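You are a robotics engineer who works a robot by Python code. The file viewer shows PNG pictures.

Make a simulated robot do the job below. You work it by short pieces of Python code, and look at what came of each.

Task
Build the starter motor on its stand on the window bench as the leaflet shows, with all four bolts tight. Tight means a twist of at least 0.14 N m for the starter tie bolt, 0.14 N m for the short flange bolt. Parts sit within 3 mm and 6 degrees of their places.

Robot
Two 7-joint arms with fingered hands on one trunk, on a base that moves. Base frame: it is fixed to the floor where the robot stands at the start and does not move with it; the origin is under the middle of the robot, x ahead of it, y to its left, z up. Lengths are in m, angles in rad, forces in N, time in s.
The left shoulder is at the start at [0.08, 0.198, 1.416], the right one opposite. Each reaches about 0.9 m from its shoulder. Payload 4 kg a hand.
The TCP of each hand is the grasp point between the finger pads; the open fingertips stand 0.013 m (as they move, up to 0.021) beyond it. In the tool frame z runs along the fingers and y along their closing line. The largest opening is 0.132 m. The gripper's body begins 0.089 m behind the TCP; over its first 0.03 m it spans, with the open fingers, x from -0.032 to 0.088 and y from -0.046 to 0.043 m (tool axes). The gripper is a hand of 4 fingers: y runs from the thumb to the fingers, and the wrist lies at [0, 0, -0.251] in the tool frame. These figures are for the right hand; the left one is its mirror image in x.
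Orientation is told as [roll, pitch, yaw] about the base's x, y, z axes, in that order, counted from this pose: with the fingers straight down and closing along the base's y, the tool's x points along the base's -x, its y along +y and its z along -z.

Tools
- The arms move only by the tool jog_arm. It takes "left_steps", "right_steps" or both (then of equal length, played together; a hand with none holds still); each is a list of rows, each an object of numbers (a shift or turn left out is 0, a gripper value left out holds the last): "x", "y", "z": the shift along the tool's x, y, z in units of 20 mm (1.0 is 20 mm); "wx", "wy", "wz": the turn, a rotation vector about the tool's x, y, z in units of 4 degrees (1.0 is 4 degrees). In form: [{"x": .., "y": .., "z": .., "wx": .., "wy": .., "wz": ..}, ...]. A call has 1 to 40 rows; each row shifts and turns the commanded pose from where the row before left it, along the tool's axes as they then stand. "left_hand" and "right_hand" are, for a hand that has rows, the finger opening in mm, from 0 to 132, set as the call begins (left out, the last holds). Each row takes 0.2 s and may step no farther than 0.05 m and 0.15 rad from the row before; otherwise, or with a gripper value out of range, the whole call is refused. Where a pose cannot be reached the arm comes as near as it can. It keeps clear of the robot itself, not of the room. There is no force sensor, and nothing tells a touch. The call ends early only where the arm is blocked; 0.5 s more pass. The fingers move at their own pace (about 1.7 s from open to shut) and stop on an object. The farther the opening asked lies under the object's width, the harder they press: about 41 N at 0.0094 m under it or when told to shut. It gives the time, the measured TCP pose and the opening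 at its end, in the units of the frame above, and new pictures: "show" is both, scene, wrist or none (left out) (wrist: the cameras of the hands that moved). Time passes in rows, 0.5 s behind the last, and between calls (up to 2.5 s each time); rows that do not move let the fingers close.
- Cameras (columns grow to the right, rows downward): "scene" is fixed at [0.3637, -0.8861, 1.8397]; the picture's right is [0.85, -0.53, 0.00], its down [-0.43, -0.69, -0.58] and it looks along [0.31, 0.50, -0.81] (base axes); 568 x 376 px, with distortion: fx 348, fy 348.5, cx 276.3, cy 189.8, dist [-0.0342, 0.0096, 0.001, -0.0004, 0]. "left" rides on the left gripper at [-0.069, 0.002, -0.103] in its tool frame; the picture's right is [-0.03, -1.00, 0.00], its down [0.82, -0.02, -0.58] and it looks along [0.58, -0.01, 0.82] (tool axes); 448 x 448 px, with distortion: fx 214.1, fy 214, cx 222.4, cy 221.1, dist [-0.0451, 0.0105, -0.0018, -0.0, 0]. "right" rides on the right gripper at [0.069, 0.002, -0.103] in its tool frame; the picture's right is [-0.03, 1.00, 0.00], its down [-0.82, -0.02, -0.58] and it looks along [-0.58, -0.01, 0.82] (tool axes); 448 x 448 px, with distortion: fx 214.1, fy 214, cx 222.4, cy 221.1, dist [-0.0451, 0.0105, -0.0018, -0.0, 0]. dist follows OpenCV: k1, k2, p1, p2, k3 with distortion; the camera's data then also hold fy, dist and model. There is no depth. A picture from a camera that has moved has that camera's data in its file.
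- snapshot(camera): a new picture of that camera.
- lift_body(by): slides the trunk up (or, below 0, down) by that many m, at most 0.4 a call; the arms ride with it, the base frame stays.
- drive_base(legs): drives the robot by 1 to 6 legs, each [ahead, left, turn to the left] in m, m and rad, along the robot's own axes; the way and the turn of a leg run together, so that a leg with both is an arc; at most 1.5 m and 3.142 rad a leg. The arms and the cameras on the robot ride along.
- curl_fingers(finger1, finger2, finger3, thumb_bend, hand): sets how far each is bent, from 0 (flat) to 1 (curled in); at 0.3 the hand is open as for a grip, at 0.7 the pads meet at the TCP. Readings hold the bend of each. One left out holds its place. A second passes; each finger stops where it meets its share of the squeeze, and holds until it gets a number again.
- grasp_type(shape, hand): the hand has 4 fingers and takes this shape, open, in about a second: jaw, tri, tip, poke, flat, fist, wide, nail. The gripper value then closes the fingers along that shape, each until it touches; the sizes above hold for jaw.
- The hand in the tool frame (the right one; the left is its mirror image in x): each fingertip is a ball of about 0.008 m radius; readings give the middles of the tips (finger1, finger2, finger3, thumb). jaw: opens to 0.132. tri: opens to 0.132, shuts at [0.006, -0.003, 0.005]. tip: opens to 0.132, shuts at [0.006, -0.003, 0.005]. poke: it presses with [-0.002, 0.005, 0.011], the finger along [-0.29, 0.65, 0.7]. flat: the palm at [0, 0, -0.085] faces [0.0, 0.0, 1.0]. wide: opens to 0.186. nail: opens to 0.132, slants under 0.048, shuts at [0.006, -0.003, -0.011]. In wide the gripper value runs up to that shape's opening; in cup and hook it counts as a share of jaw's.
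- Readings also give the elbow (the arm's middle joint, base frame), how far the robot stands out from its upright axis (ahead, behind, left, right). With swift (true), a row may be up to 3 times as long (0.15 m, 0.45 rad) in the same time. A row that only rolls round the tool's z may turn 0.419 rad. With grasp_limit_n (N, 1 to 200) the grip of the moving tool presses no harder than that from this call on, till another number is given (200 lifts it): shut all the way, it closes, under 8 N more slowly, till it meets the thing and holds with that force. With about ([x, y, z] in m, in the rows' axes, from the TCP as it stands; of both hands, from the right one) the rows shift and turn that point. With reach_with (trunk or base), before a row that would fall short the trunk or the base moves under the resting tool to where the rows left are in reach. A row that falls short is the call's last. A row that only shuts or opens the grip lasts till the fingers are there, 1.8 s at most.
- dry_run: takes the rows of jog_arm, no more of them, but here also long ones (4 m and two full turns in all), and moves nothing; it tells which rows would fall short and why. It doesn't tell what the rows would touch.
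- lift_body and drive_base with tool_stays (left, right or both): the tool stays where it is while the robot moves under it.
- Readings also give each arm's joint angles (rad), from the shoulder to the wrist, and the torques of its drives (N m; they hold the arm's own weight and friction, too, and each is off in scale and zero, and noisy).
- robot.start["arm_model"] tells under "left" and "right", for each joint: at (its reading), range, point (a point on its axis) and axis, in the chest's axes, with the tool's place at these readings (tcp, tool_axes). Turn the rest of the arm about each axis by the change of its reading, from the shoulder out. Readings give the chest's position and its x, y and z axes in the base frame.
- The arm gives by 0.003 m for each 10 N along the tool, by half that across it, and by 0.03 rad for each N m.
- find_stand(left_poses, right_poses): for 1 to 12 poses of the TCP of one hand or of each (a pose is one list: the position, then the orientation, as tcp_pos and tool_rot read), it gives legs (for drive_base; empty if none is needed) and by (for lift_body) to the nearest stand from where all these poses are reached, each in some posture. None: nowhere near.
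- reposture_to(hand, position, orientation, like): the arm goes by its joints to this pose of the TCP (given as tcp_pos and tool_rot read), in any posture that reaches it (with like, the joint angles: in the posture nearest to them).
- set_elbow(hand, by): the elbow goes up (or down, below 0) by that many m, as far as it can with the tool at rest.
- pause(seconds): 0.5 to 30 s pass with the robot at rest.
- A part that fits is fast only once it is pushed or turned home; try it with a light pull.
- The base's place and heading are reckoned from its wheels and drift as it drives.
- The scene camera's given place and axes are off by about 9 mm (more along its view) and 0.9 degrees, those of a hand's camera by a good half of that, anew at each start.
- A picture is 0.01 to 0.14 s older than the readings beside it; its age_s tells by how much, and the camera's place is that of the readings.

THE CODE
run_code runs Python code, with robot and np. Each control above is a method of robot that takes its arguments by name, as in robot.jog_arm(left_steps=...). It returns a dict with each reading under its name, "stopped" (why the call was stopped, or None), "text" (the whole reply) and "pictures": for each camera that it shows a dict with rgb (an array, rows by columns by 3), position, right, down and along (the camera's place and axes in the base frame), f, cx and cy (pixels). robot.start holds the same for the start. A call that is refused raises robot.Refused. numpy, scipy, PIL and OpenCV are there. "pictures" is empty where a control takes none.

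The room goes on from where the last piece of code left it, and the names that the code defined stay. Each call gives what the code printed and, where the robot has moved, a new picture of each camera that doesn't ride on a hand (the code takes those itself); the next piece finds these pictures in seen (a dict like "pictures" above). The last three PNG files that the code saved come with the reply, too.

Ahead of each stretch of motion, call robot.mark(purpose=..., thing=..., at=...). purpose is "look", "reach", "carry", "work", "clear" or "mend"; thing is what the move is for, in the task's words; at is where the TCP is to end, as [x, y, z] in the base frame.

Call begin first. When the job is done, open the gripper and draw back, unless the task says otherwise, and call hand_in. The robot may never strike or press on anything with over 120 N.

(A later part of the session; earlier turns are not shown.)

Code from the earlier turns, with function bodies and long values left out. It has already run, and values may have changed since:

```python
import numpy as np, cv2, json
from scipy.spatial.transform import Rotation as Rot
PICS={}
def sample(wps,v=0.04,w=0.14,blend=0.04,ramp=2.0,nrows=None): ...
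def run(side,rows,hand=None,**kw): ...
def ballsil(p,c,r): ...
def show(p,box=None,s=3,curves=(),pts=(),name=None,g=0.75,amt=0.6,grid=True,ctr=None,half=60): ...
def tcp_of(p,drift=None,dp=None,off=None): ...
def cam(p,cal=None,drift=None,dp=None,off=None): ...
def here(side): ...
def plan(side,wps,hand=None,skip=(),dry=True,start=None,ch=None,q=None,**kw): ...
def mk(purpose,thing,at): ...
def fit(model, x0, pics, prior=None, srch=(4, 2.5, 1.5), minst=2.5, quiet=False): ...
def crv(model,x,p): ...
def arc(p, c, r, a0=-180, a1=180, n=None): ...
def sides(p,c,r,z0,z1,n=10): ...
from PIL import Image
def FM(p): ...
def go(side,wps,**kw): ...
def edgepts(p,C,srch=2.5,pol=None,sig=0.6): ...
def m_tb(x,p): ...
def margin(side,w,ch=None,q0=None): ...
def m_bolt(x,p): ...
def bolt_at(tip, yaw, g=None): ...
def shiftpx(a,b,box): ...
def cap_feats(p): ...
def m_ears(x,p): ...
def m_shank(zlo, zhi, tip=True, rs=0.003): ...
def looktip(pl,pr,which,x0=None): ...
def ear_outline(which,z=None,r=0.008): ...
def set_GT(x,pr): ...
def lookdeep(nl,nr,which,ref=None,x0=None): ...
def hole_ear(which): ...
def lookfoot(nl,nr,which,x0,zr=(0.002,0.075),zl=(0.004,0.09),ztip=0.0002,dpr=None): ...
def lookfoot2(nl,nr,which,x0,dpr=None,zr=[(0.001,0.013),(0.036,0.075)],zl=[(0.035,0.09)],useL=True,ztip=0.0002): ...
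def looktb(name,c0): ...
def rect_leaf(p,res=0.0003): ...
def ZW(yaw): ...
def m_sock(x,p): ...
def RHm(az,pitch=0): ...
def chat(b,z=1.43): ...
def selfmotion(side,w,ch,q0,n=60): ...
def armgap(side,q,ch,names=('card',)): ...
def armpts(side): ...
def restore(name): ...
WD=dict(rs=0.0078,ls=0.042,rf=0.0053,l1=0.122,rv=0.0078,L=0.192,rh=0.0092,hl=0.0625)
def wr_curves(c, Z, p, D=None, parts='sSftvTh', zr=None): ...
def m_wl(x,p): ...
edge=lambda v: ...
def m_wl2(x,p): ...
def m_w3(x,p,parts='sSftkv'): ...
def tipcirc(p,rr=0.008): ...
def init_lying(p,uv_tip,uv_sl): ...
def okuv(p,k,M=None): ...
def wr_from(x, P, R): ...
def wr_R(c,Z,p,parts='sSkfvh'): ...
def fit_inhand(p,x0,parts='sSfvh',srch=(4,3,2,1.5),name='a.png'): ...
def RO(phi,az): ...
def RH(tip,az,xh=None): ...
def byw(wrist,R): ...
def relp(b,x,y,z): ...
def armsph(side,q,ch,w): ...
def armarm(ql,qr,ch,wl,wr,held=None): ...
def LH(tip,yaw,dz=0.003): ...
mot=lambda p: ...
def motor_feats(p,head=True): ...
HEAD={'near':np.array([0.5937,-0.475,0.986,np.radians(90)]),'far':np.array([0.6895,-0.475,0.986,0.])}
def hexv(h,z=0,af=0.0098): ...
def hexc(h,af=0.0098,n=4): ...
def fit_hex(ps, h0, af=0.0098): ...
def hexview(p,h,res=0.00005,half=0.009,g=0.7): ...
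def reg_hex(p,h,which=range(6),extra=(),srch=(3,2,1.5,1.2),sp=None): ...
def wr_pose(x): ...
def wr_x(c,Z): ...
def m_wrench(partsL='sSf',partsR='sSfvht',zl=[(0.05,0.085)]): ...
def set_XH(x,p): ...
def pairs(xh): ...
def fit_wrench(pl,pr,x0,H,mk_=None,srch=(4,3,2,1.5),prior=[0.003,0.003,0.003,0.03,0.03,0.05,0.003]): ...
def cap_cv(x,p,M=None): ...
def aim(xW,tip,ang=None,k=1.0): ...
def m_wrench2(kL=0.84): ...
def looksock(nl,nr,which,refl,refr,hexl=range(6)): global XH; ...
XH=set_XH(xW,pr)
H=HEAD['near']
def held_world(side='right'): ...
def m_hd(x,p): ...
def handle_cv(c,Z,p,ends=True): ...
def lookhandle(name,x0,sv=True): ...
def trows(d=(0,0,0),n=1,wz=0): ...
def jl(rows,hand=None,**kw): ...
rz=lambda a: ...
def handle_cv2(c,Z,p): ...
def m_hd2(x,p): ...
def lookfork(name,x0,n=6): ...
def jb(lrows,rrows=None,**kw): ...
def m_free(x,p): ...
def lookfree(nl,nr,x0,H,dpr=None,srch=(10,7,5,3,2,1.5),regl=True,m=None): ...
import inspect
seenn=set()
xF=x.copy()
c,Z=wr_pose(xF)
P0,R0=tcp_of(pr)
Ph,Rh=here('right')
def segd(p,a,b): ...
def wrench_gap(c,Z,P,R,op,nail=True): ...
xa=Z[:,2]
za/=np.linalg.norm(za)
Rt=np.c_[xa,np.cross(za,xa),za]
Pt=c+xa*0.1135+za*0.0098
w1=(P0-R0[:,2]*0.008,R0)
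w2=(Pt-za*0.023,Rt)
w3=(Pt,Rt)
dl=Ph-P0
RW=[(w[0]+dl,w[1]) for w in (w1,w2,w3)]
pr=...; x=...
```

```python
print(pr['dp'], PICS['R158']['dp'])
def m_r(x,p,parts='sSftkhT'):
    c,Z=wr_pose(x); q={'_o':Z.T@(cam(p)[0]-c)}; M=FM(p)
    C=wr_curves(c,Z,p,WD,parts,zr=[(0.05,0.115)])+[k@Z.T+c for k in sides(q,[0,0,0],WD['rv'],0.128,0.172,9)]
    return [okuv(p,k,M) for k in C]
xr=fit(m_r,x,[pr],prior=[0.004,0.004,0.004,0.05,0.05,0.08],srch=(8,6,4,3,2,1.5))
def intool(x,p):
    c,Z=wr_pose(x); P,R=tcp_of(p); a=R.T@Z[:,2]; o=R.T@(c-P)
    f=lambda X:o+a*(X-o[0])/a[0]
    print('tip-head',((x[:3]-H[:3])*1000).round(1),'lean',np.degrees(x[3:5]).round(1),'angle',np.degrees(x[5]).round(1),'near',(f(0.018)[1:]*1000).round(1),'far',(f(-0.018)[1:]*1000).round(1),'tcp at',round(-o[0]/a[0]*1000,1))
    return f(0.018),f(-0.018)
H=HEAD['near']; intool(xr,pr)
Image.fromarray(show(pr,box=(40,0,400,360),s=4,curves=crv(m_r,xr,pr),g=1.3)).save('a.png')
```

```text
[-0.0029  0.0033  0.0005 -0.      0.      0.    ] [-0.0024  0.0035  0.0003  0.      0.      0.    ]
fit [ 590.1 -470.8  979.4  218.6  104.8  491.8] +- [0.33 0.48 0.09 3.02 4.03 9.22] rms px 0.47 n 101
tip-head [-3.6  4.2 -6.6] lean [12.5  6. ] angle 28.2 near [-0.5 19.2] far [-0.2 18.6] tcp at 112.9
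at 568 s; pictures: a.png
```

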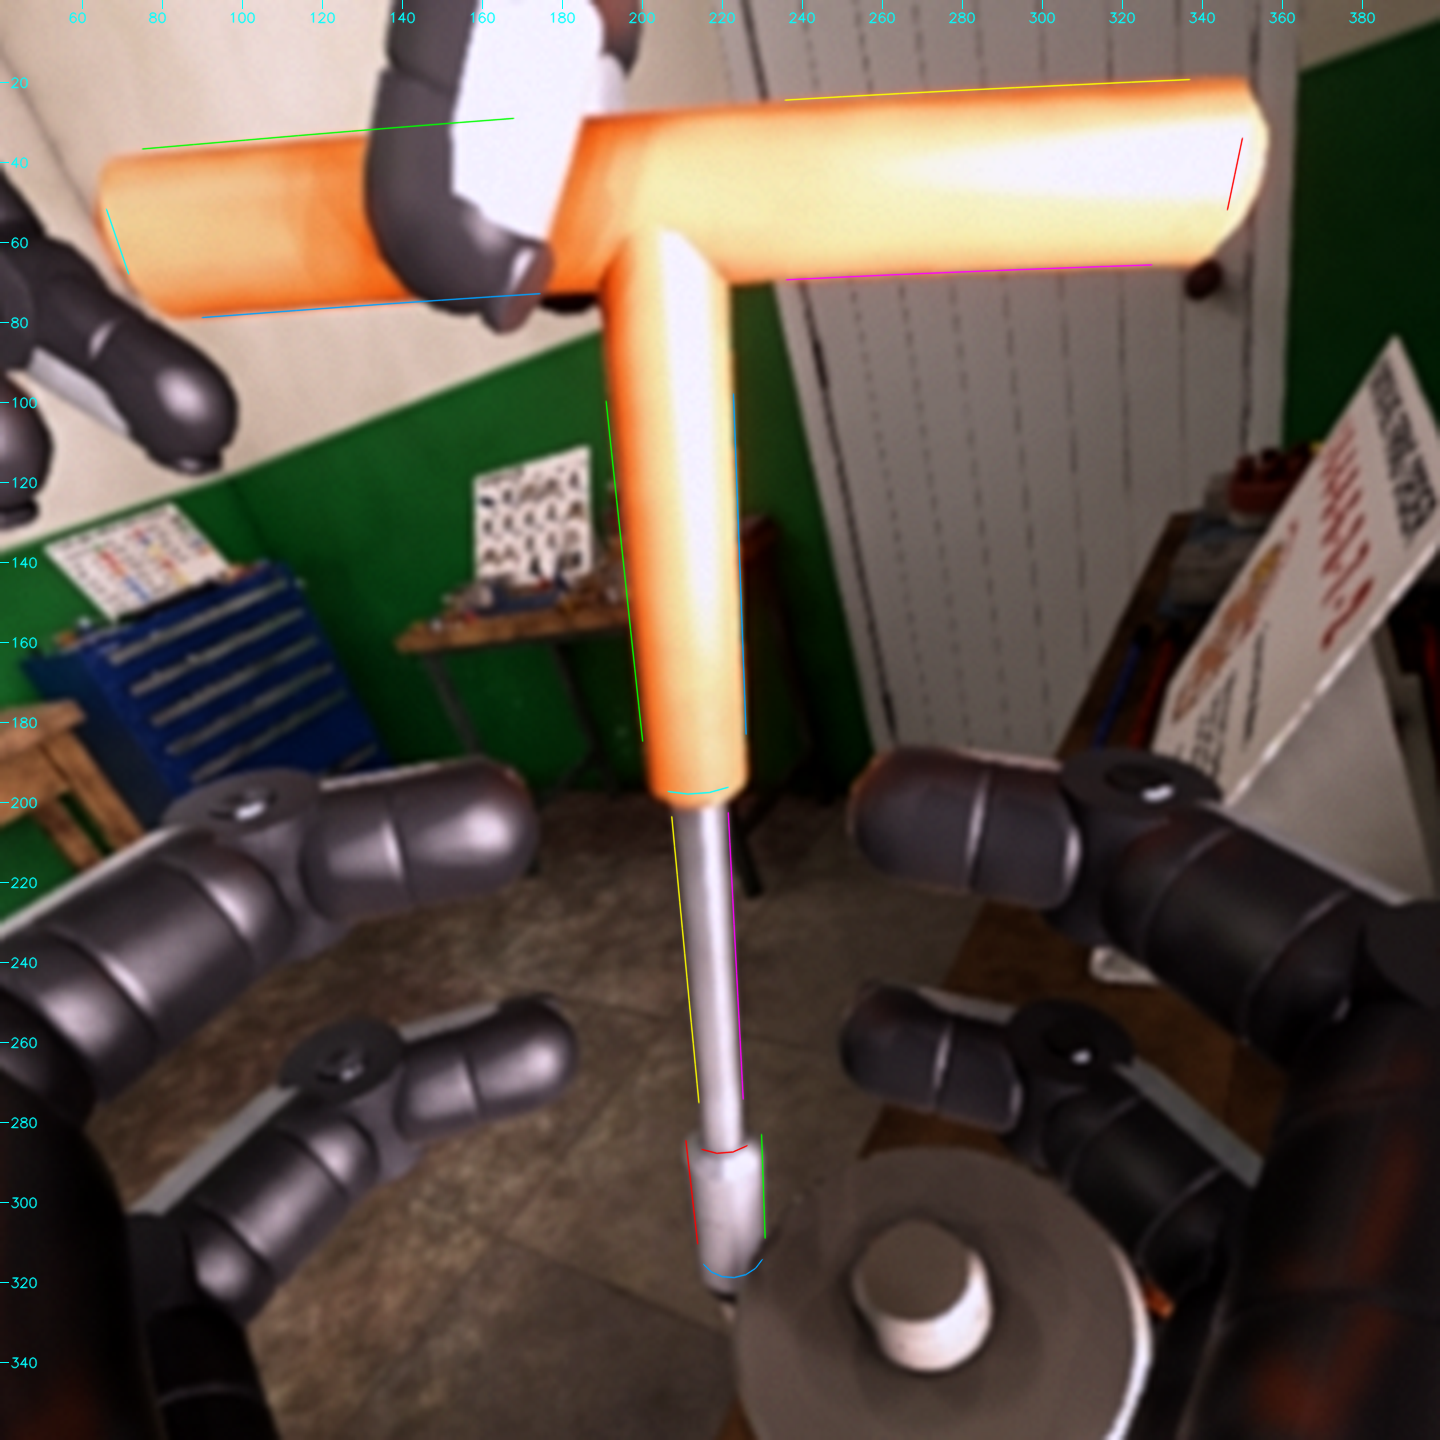

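```python
ims=[]
for k in ['R150','R154','R158','R162','R164']:
    if k in PICS:
        p=PICS[k]; print(k,(np.array(p['tips'])*1000).round(1).tolist(),tcp_of(p)[0].round(4))
p=PICS['R154']; P,R=tcp_of(p); xx=wr_x(*wr_from(XH,P,R)); print(XH)
Image.fromarray(np.hstack([show(p,box=(40,0,400,360),s=2,curves=crv(m_r,xx,p),g=1.3),show(pr,box=(40,0,400,360),s=2,curves=crv(m_r,x,pr),g=1.3)])).save('a.png')
Image.fromarray(np.hstack([show(p,box=(180,160,270,360),s=7,curves=crv(m_r,xx,p),g=1.1),show(pr,box=(180,160,270,360),s=7,curves=crv(m_r,x,pr),g=1.1)])).save('b.png')
intool(xx,p); intool(x,pr)
```

```text
R150 [[17.5, 16.6, -10.5], [-17.9, 15.9, -10.7], [-17.6, -16.1, -11.0], [17.5, -16.9, -11.5]] [0.8586 0.1763 0.7571]
R154 [[17.8, 10.7, -12.0], [-18.1, 8.2, -10.1], [-17.1, -10.2, -11.7], [18.2, -13.3, -12.1]] [ 0.7981 -0.7724  1.1858]
R158 [[17.8, 10.7, -12.0], [-17.9, 8.2, -10.2], [-18.5, -10.5, -11.0], [17.4, -13.9, -11.5]] [ 0.5905 -0.4667  1.0943]
R162 [[18.1, 10.6, -11.9], [-17.3, 8.1, -10.8], [-18.5, -10.5, -11.0], [17.4, -13.9, -11.5]] [ 0.5897 -0.4664  1.0955]
R164 [[17.8, 9.9, -11.9], [-17.1, 8.1, -10.3], [-18.0, -10.5, -10.7], [17.5, -14.6, -9.9]] [ 0.5894 -0.467   1.0939]
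[-0.114   0.0018 -0.0028 -0.032   0.0461 -0.0245]
tip-head [ 201.7 -297.7   85.7] lean [-1.9  2.7] angle 57.0 near [-1.5 -8.9] far [-0.6 -7.2] tcp at 114.2
tip-head [-0.6  1.5 -7. ] lean [13.1  5.2] angle 24.4 near [ 0.9 13.2] far [ 1.1 13.2] tcp at 113.0
at 568 s; pictures: a.png, b.png
```

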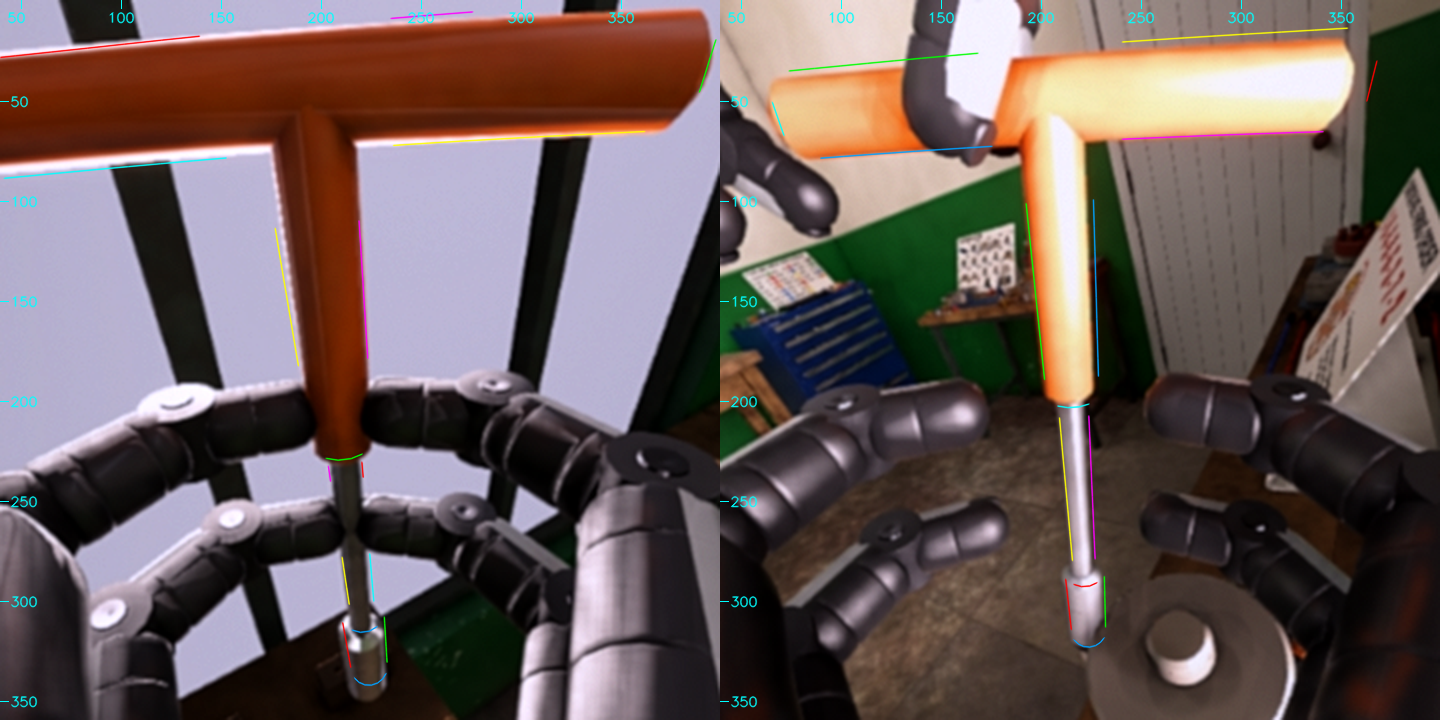

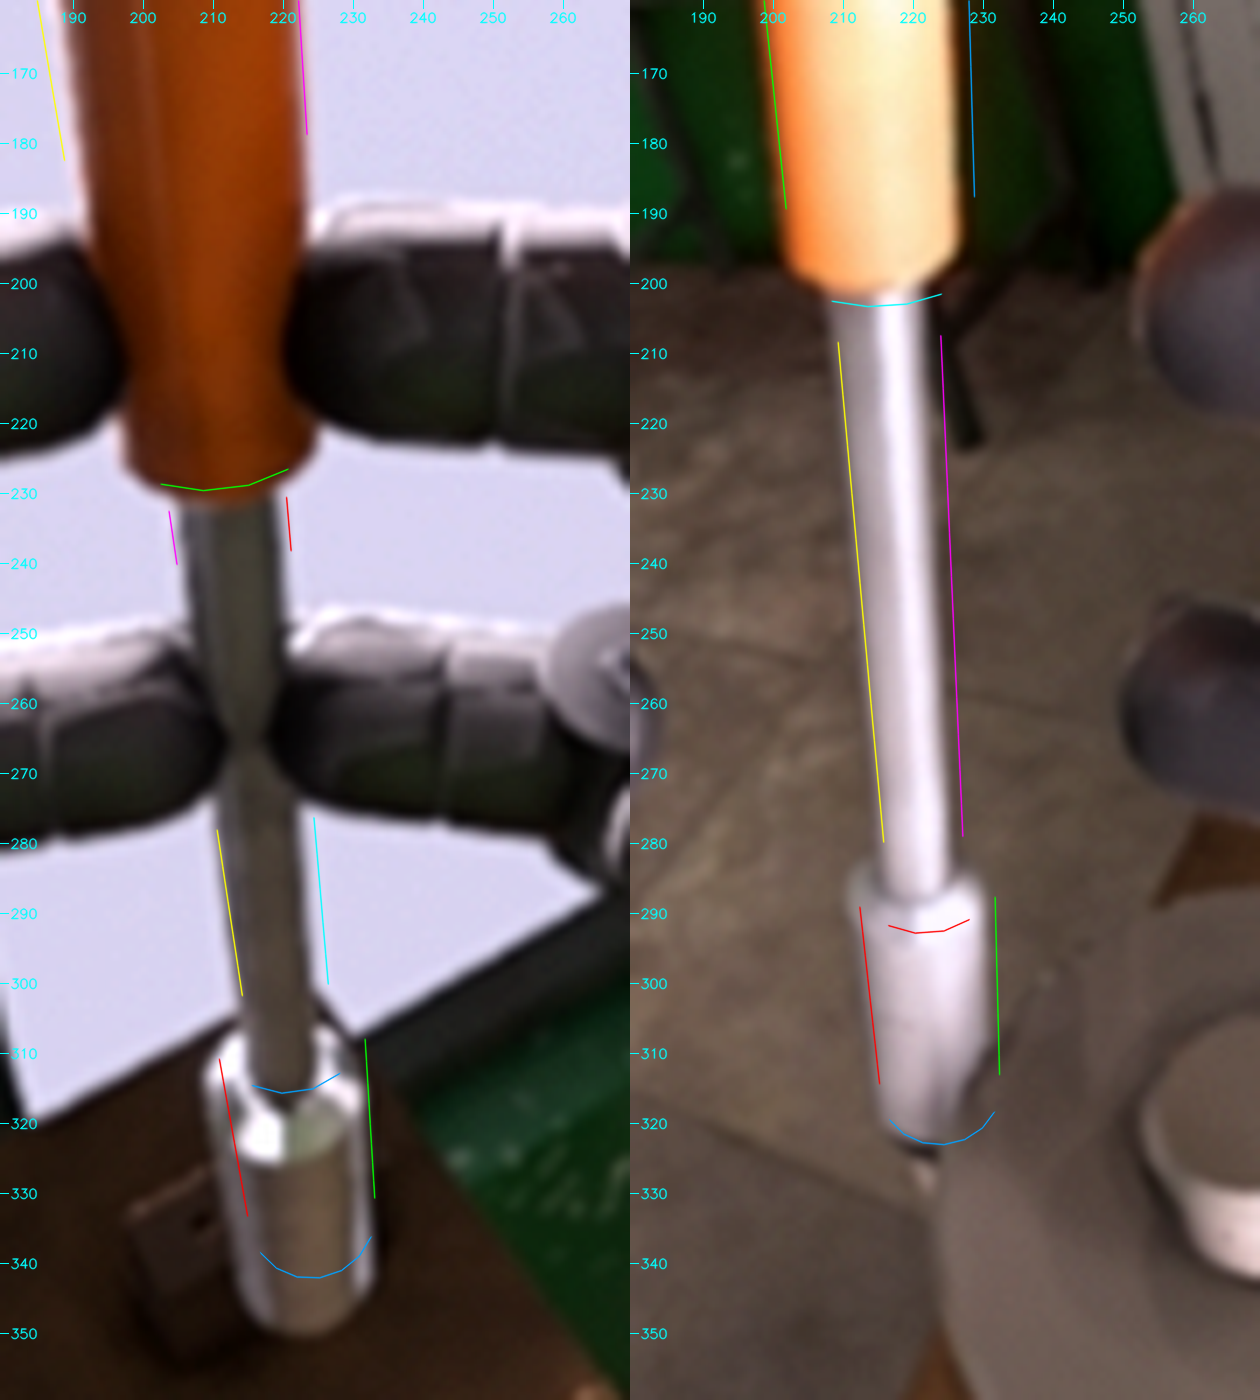

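```python
r=run('right',trows((0,0,21),3))
print(r['right_tcp_pos'],r['right_fingertips'])
x,pl,pr=lookfree('L208','R171',x,HEAD['near'],srch=(5,3,2,1.5)); intool(x,pr)
Image.fromarray(np.hstack([show(PICS['R154'],box=(160,160,280,360),s=6,g=1.1),show(pr,box=(160,160,280,360),s=6,curves=crv(m_r,x,pr),g=1.1)])).save('b.png')
P,R=tcp_of(pr); tp=[P+R@t for t in pr['tips']]
Image.fromarray(show(pl,box=(180,110,320,230),s=10,curves=crv(m_free,x,pl)+[ballsil(pl,t,0.008) for t in tp],g=0.7)).save('c.png')
```

```text
[0.6572, -0.3821, 1.0882] [[0.0178, 0.0257, -0.0112], [-0.0174, 0.0252, -0.0105], [-0.0184, -0.026, -0.0109], [0.0177, -0.0257, -0.0099]]
tip-head [-1.8  1.2 -6.2] lean [13.1  5.1] angle 24.4 | right: near [18.8  0.1 -8.1] far [-17.2   0.2  -8. ] | left [  0.5 -44.4   6.2]
tip-head [-1.8  1.2 -6.2] lean [13.1  5.1] angle 24.4 near [ 0.1 -8.1] far [ 0.2 -8. ] tcp at 112.2
at 569 s; pictures: scene, a.png, b.png, c.png
```

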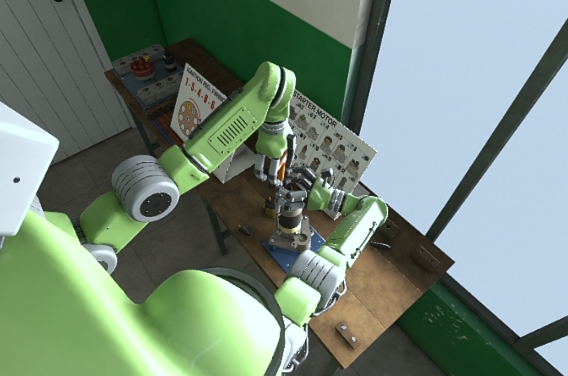

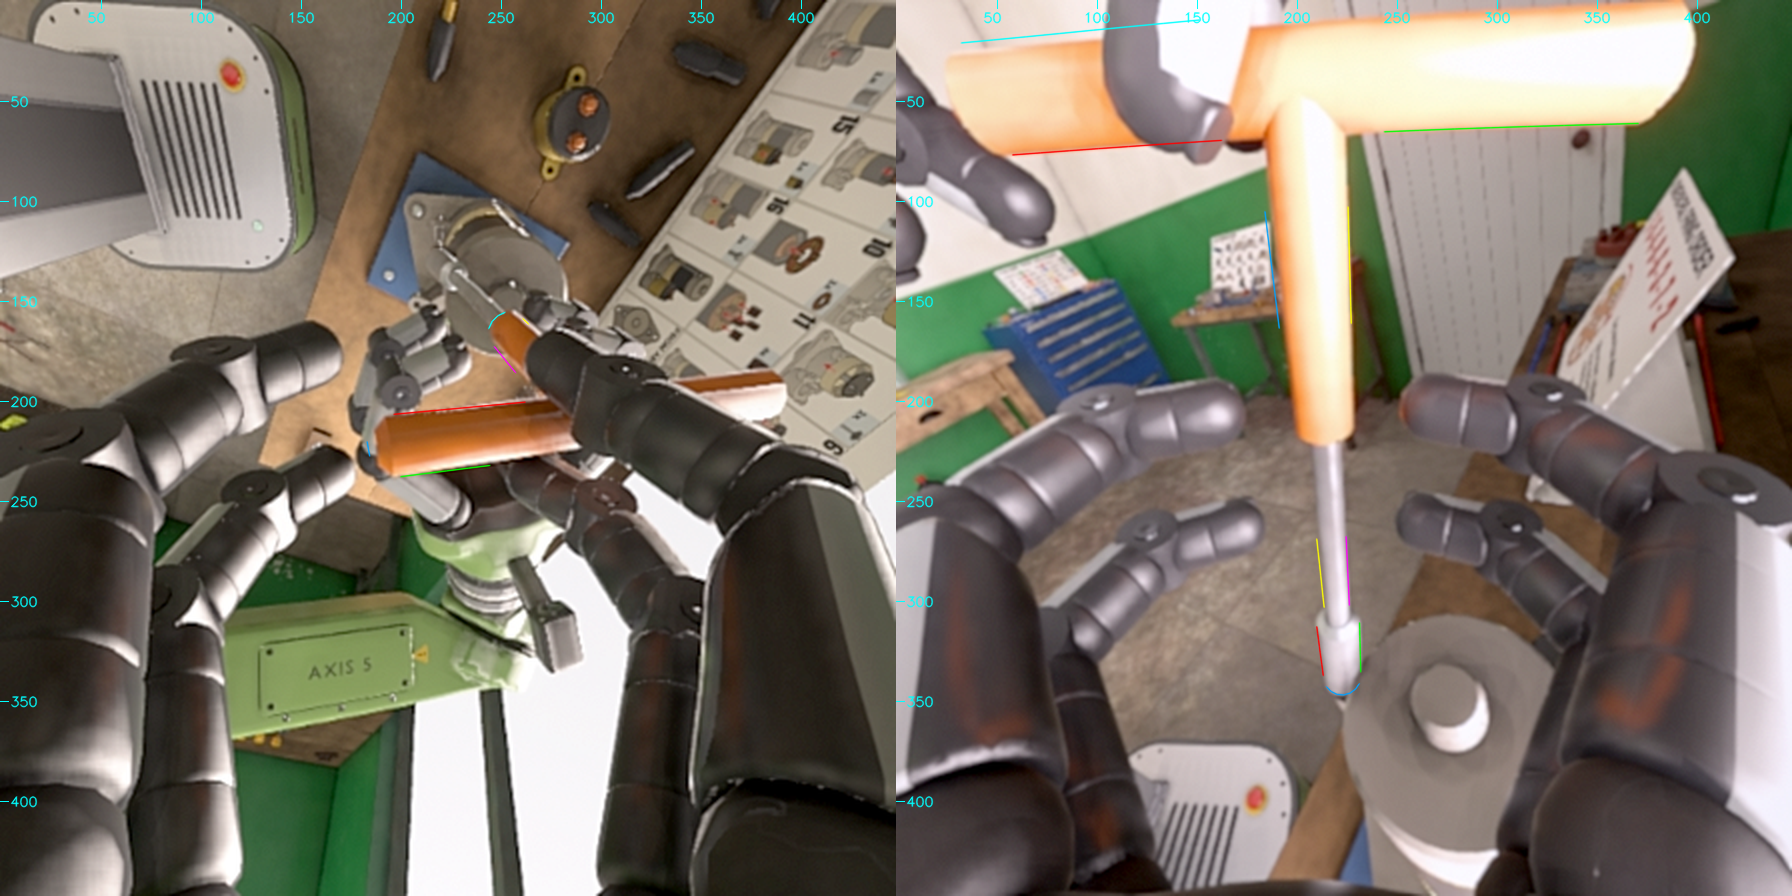

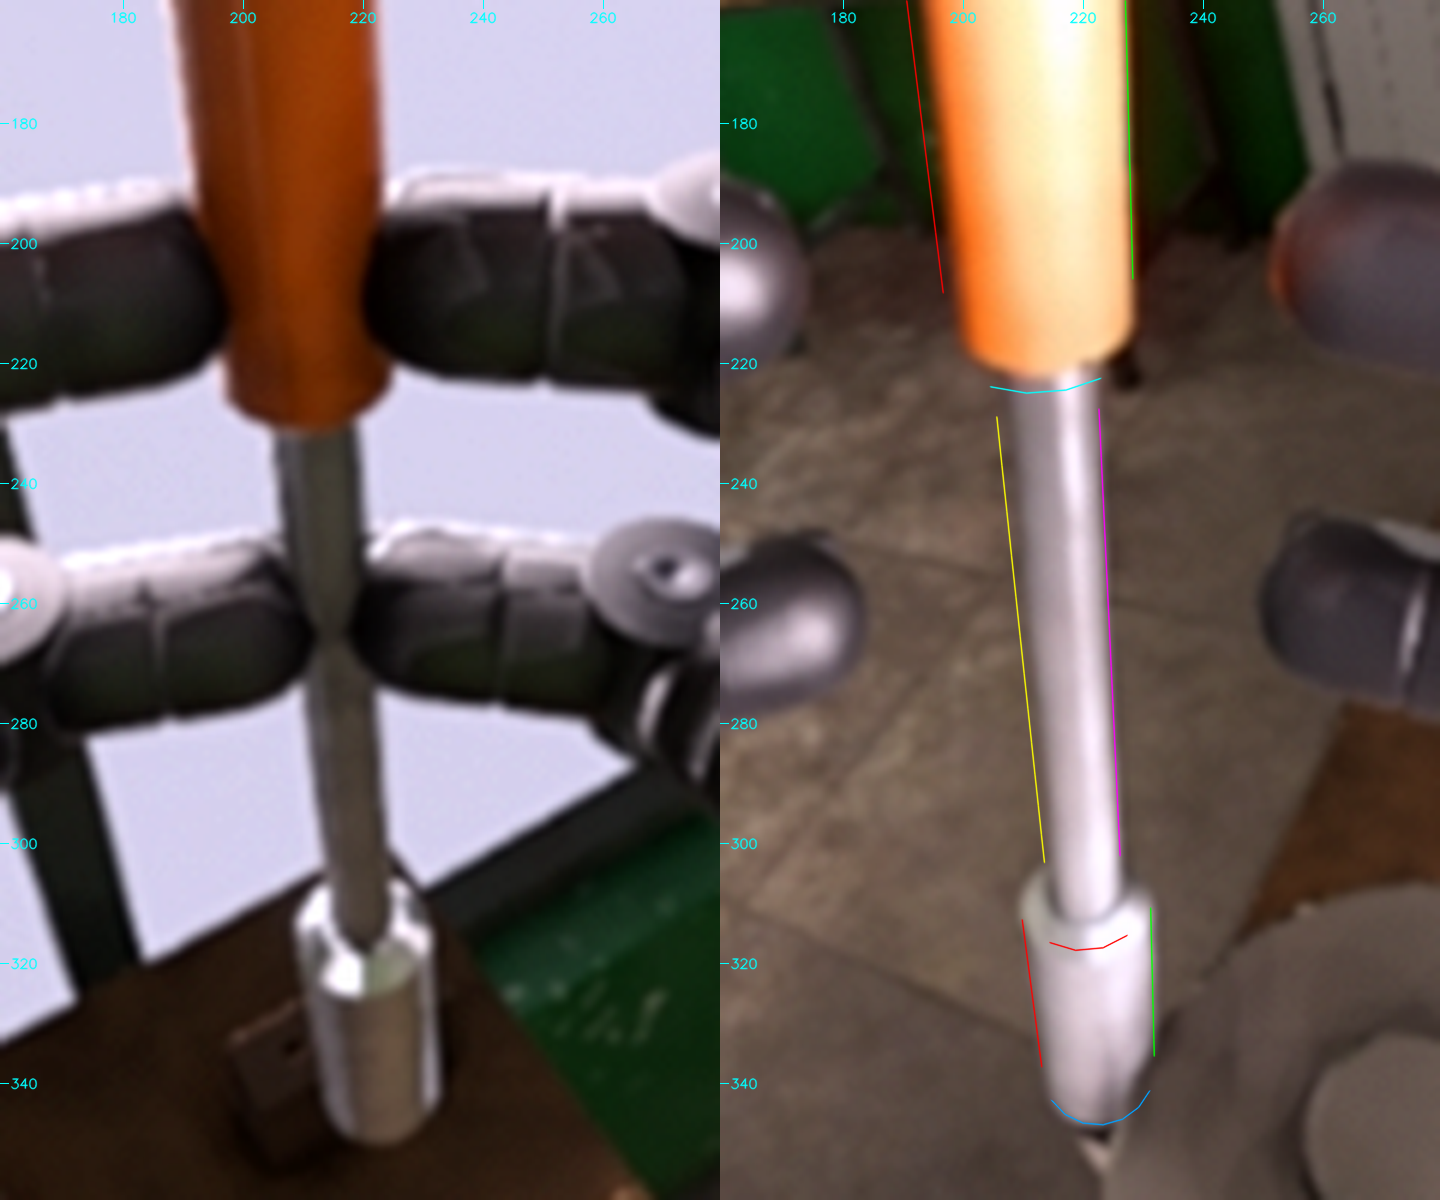

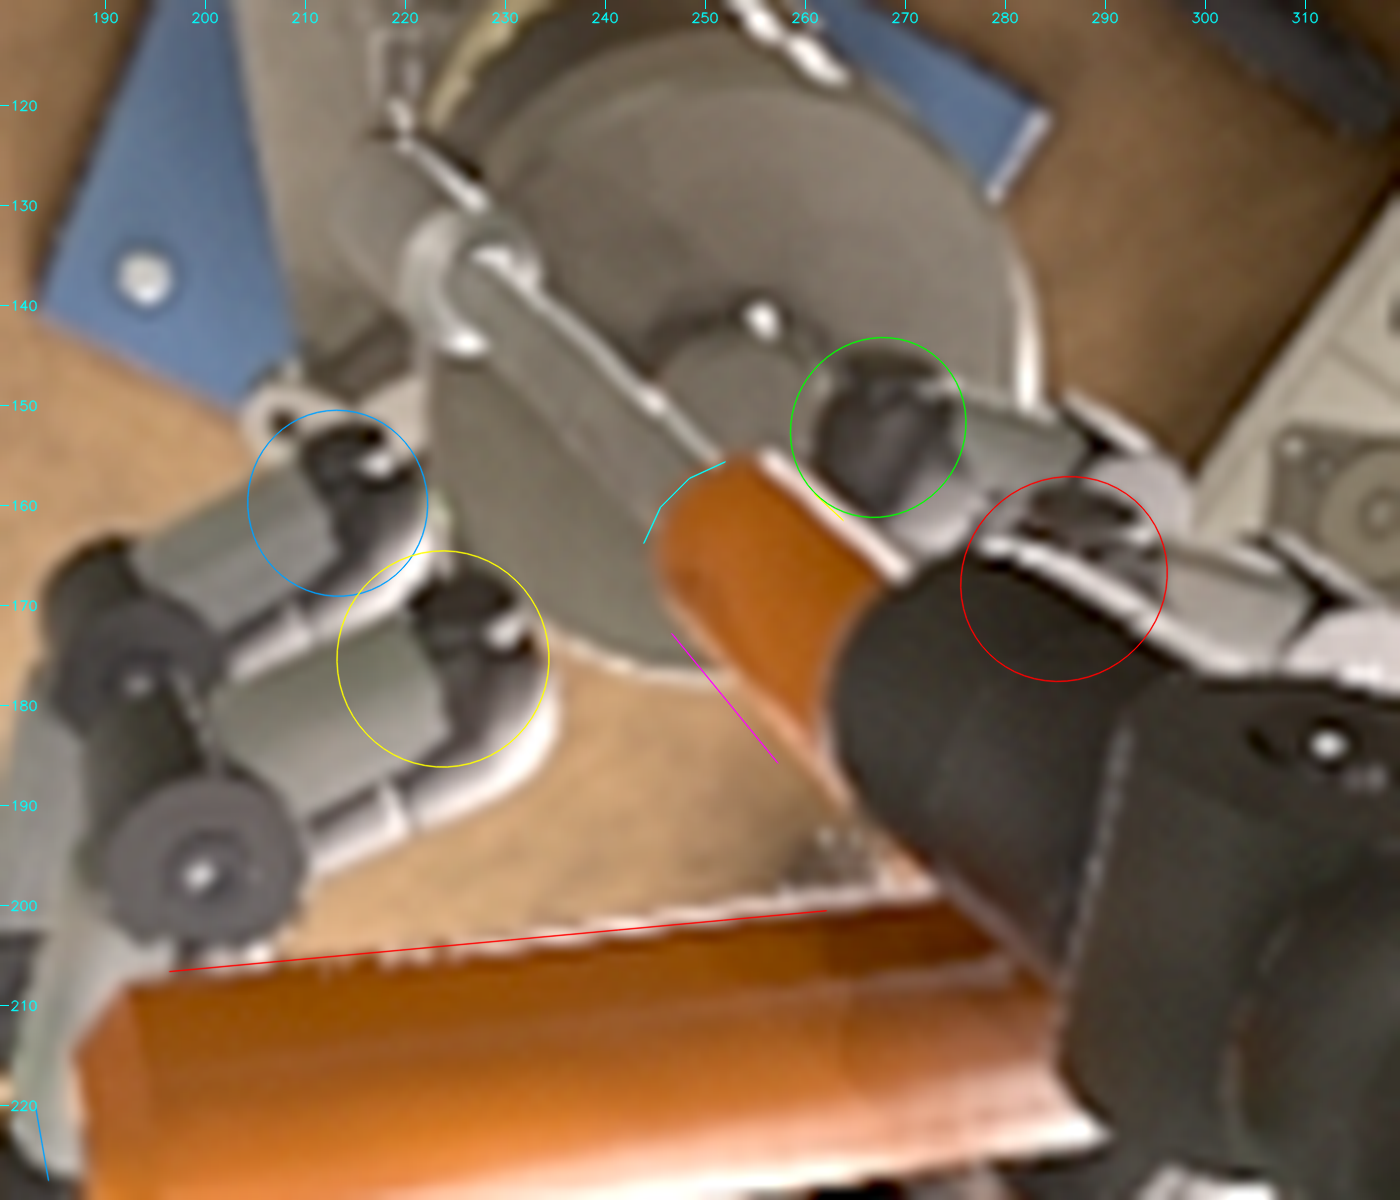

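```python
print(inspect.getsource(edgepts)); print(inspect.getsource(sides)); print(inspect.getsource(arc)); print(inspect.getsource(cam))
p0,p1=PICS['R170'],PICS['R171']
P1,R1=tcp_of(p1,dp=np.zeros(6)); print('cam shift in tool',(R1.T@(cam(p1,dp=np.zeros(6))[0]-cam(p0,dp=np.zeros(6))[0])*1000).round(2),p0['dp'],p1['dp'])
Image.fromarray(np.vstack([show(p,box=(0,0,448,130),s=4,g=1.6) for p in (PICS['R154'],p0,p1)])).save('a.png')
```

```text
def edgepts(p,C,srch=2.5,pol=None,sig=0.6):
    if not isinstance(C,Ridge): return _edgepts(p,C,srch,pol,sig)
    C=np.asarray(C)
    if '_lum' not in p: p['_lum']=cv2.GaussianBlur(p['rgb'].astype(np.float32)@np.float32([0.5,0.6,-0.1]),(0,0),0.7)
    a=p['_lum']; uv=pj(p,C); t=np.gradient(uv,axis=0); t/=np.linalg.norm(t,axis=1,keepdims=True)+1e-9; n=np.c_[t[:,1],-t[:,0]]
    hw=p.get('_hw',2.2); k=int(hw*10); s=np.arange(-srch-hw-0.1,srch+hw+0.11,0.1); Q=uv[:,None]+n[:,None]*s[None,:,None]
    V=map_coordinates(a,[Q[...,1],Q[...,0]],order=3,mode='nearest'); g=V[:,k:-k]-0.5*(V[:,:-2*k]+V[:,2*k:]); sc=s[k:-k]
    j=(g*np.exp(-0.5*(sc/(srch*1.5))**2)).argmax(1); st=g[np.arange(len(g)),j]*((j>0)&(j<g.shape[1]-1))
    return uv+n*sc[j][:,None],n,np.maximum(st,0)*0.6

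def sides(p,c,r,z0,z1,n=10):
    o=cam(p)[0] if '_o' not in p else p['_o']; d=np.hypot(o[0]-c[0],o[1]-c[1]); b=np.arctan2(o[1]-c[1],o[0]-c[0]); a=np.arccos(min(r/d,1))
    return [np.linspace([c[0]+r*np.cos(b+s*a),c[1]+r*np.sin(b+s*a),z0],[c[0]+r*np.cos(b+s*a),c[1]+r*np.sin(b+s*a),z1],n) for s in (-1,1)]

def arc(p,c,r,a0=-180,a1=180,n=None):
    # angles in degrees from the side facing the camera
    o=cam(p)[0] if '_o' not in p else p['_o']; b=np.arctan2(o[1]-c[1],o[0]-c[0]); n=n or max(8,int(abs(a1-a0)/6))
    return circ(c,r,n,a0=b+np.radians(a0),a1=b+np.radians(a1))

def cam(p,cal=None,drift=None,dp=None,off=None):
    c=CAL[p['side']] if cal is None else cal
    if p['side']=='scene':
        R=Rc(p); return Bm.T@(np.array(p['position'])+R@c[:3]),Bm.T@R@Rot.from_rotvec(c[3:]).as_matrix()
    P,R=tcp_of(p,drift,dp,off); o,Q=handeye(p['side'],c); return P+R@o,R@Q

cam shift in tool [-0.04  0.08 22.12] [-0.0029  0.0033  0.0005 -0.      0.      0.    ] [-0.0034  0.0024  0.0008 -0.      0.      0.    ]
at 569 s; pictures: a.png
```

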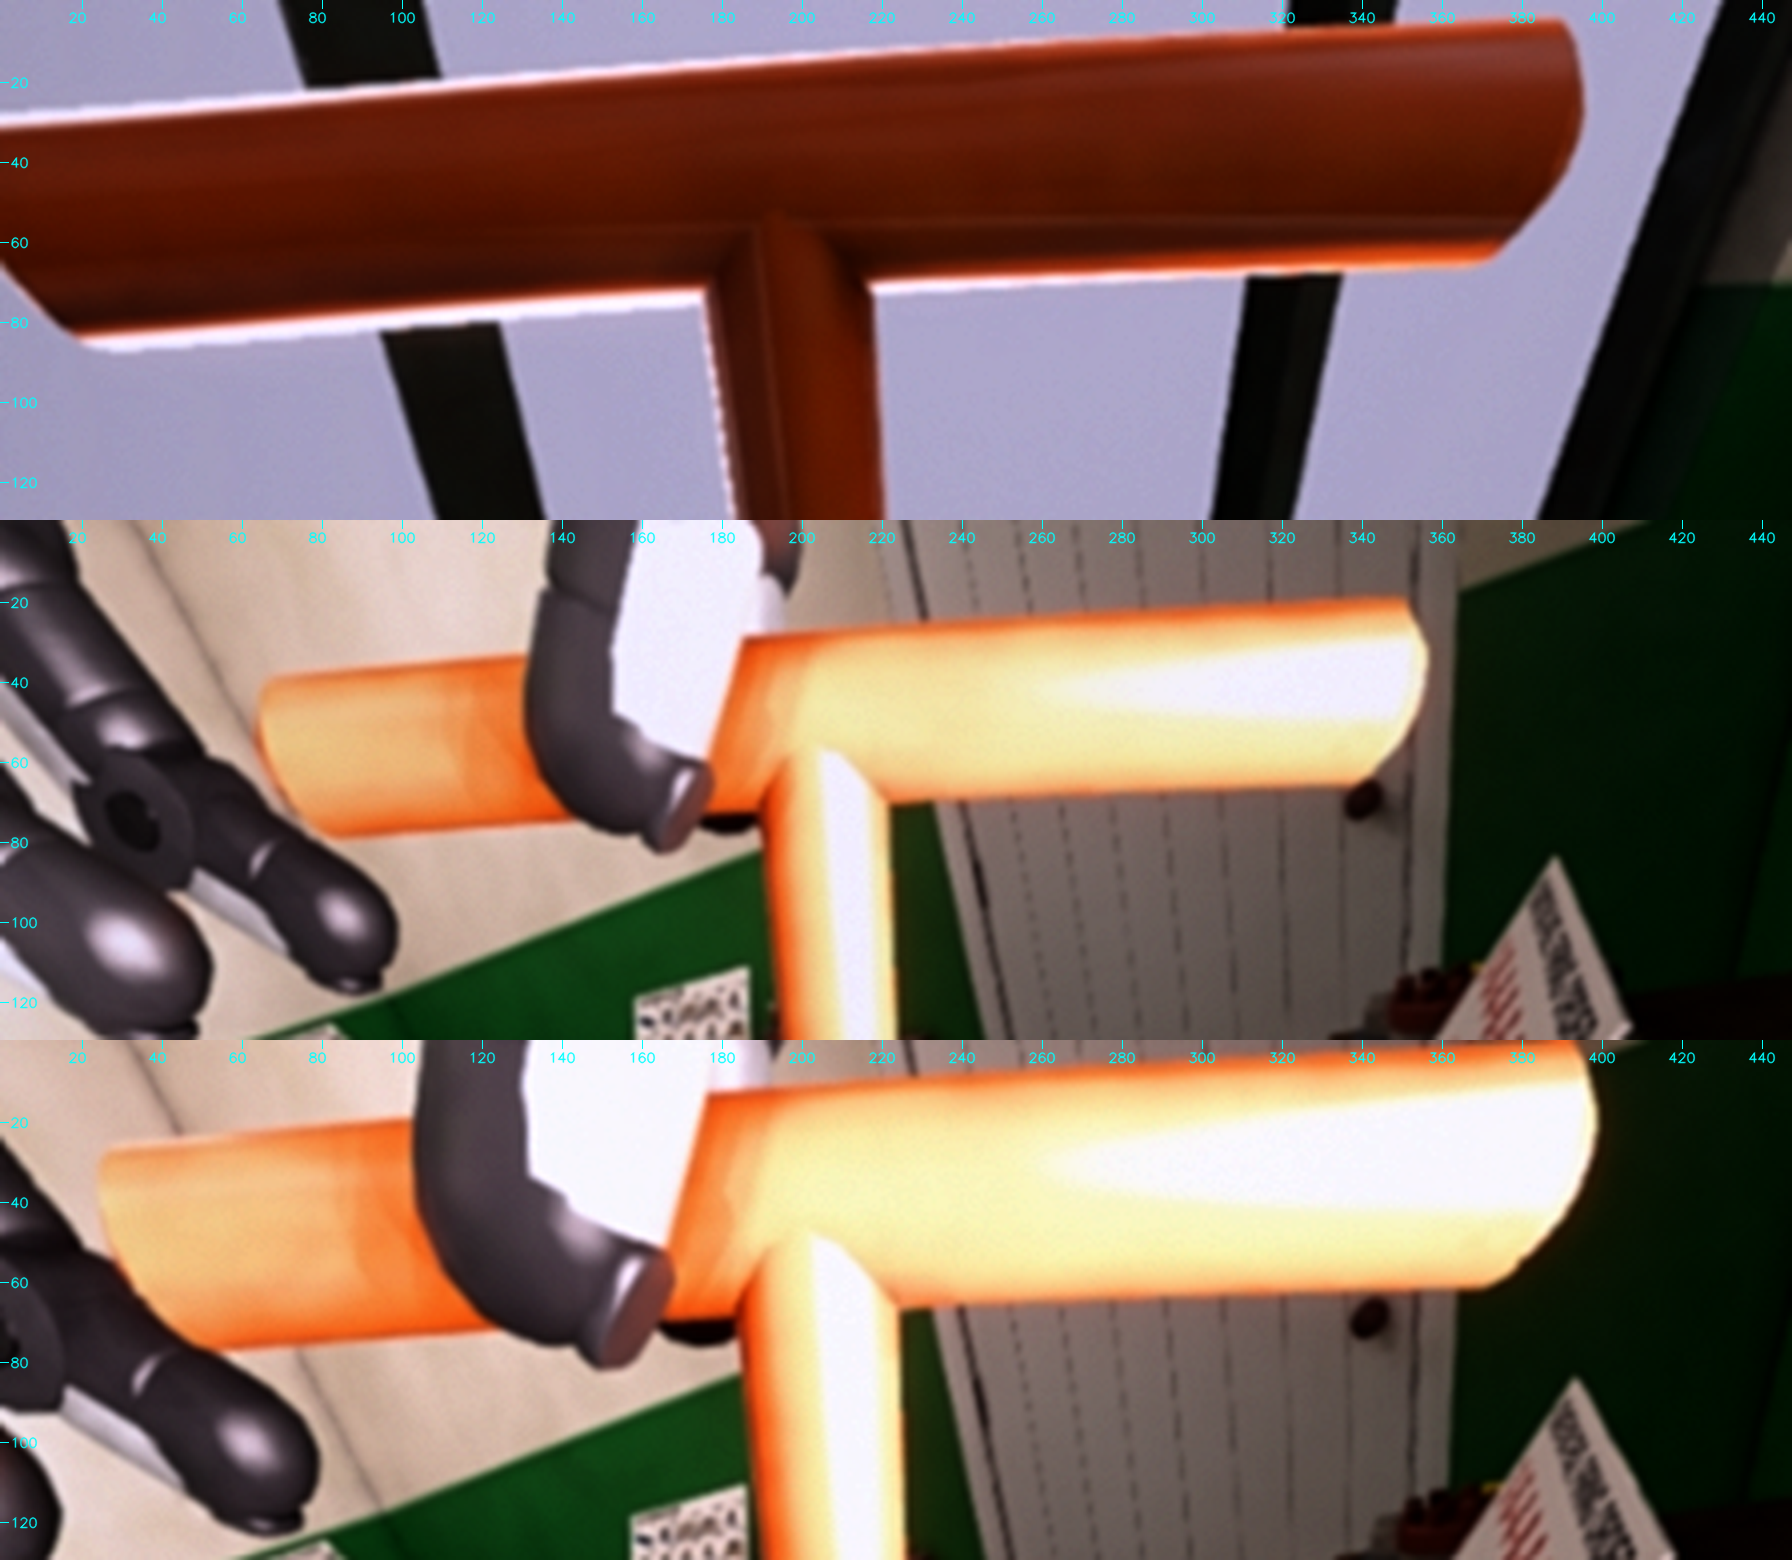

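```python
def wcv(c,Z,p,D,parts='sSkftvhT'):
    o=Z.T@(cam(p)[0]-c); q={'_o':o}; C=[]
    if 's' in parts: C+=sides(q,[0,0,0],D['rs'],0.012,D['ls']-0.004,7)
    if 'S' in parts: C+=[arc(q,[0,0,0.0005],D['rs']-0.0003,-40,40,5)]
    if 'k' in parts: C+=[arc(q,[0,0,D['ls']],D['rs']-0.0008,a,b,3) for a,b in((100,130),(230,260))]
    if 'f' in parts: C+=sides(q,[0,0,0],D['rf'],D['ls']+0.012,D['l1']-0.014,14)
    if 't' in parts: C+=[arc(q,[0,0,D['l1']],D['rv']-0.0004,-55,55,7)]
    if 'v' in parts: C+=sides(q,[0,0,0],D['rv'],D['l1']+0.004,D['L']-0.016,12)
    M=np.array([[0,0,1.],[1,0,0],[0,1,0]]); qh={'_o':M.T@(o-[0,0,D['L']])}
    if 'h' in parts:
        for a,b in ((-D['hl']+0.005,-0.014),(0.014,D['hl']-0.005)): C+=[k@M.T+[0,0,D['L']] for k in sides(qh,[0,0,0],D['rh'],a,b,9)]
    if 'T' in parts:
        for s in(-1,1):
            inside=s*qh['_o'][2]<D['hl']
            C+=[arc(qh,[0,0,s*D['hl']],D['rh']-0.001,*((-55,55) if inside else (125,235)),7)@M.T+[0,0,D['L']]]
    return [k@Z.T+c for k in C]
KD=['rs','ls','rf','l1','rv','L','rh','hl']
p0['dp']=p1['dp'].copy()
def othermask(p):
    return FM(p)
def m_dim(x,p):
    D=dict(zip(KD,x[6:])); c,Z=wr_pose(x[:6]); M=FM(p).copy()
    if p is p0: M[:85,125:200]=255; M[60:130,:100]=255
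    if p is p1: M[:85,98:192]=255; M[48:130,:80]=255
    return [okuv(p,k,M) for k in wcv(c,Z,p,D)]
P,R=tcp_of(p1); x0=x.copy(); x0[:3]+=R[:,2]*0.001+[0,0,0.0]; x0[3]+=0.01*R[0,2]; x0[4]+=0.01*R[1,2]
xd=fit(m_dim,np.r_[x0,0.0075,0.0435,0.004,0.1225,0.007,0.1908,0.007,0.058],[p0,p1],prior=[0.004]*3+[0.05]*3+[0.001,0.002,0.001,0.003,0.001,0.003,0.001,0.004],srch=(6,4,3,2,1.5,1.2))
intool(xd,p1)
Image.fromarray(np.hstack([show(p,box=(10,0,410,360),s=2,curves=crv(m_dim,xd,p),g=1.3) for p in (p0,p1)])).save('a.png')
Image.fromarray(np.hstack([show(p,box=(180,160,270,360),s=7,curves=crv(m_dim,xd,p),g=1.1) for p in (p0,p1)])).save('b.png')
```

```text
fit [ 592.3 -474.6  978.   239.2   66.   446.7    7.    41.3    3.9  126.3    6.6  191.2    6.8   53.7] +- [0.86 0.69 1.56 3.45 5.83 4.56 0.2  1.17 0.09 1.47 0.1  1.68 0.09 0.62] rms px 0.45 n 185
tip-head [-1.4  0.4 -8. ] lean [13.7  3.8] angle 25.6 near [  0.1 -12.2] far [  0.3 -11.3] tcp at 114.0
at 569 s; pictures: a.png, b.png
```

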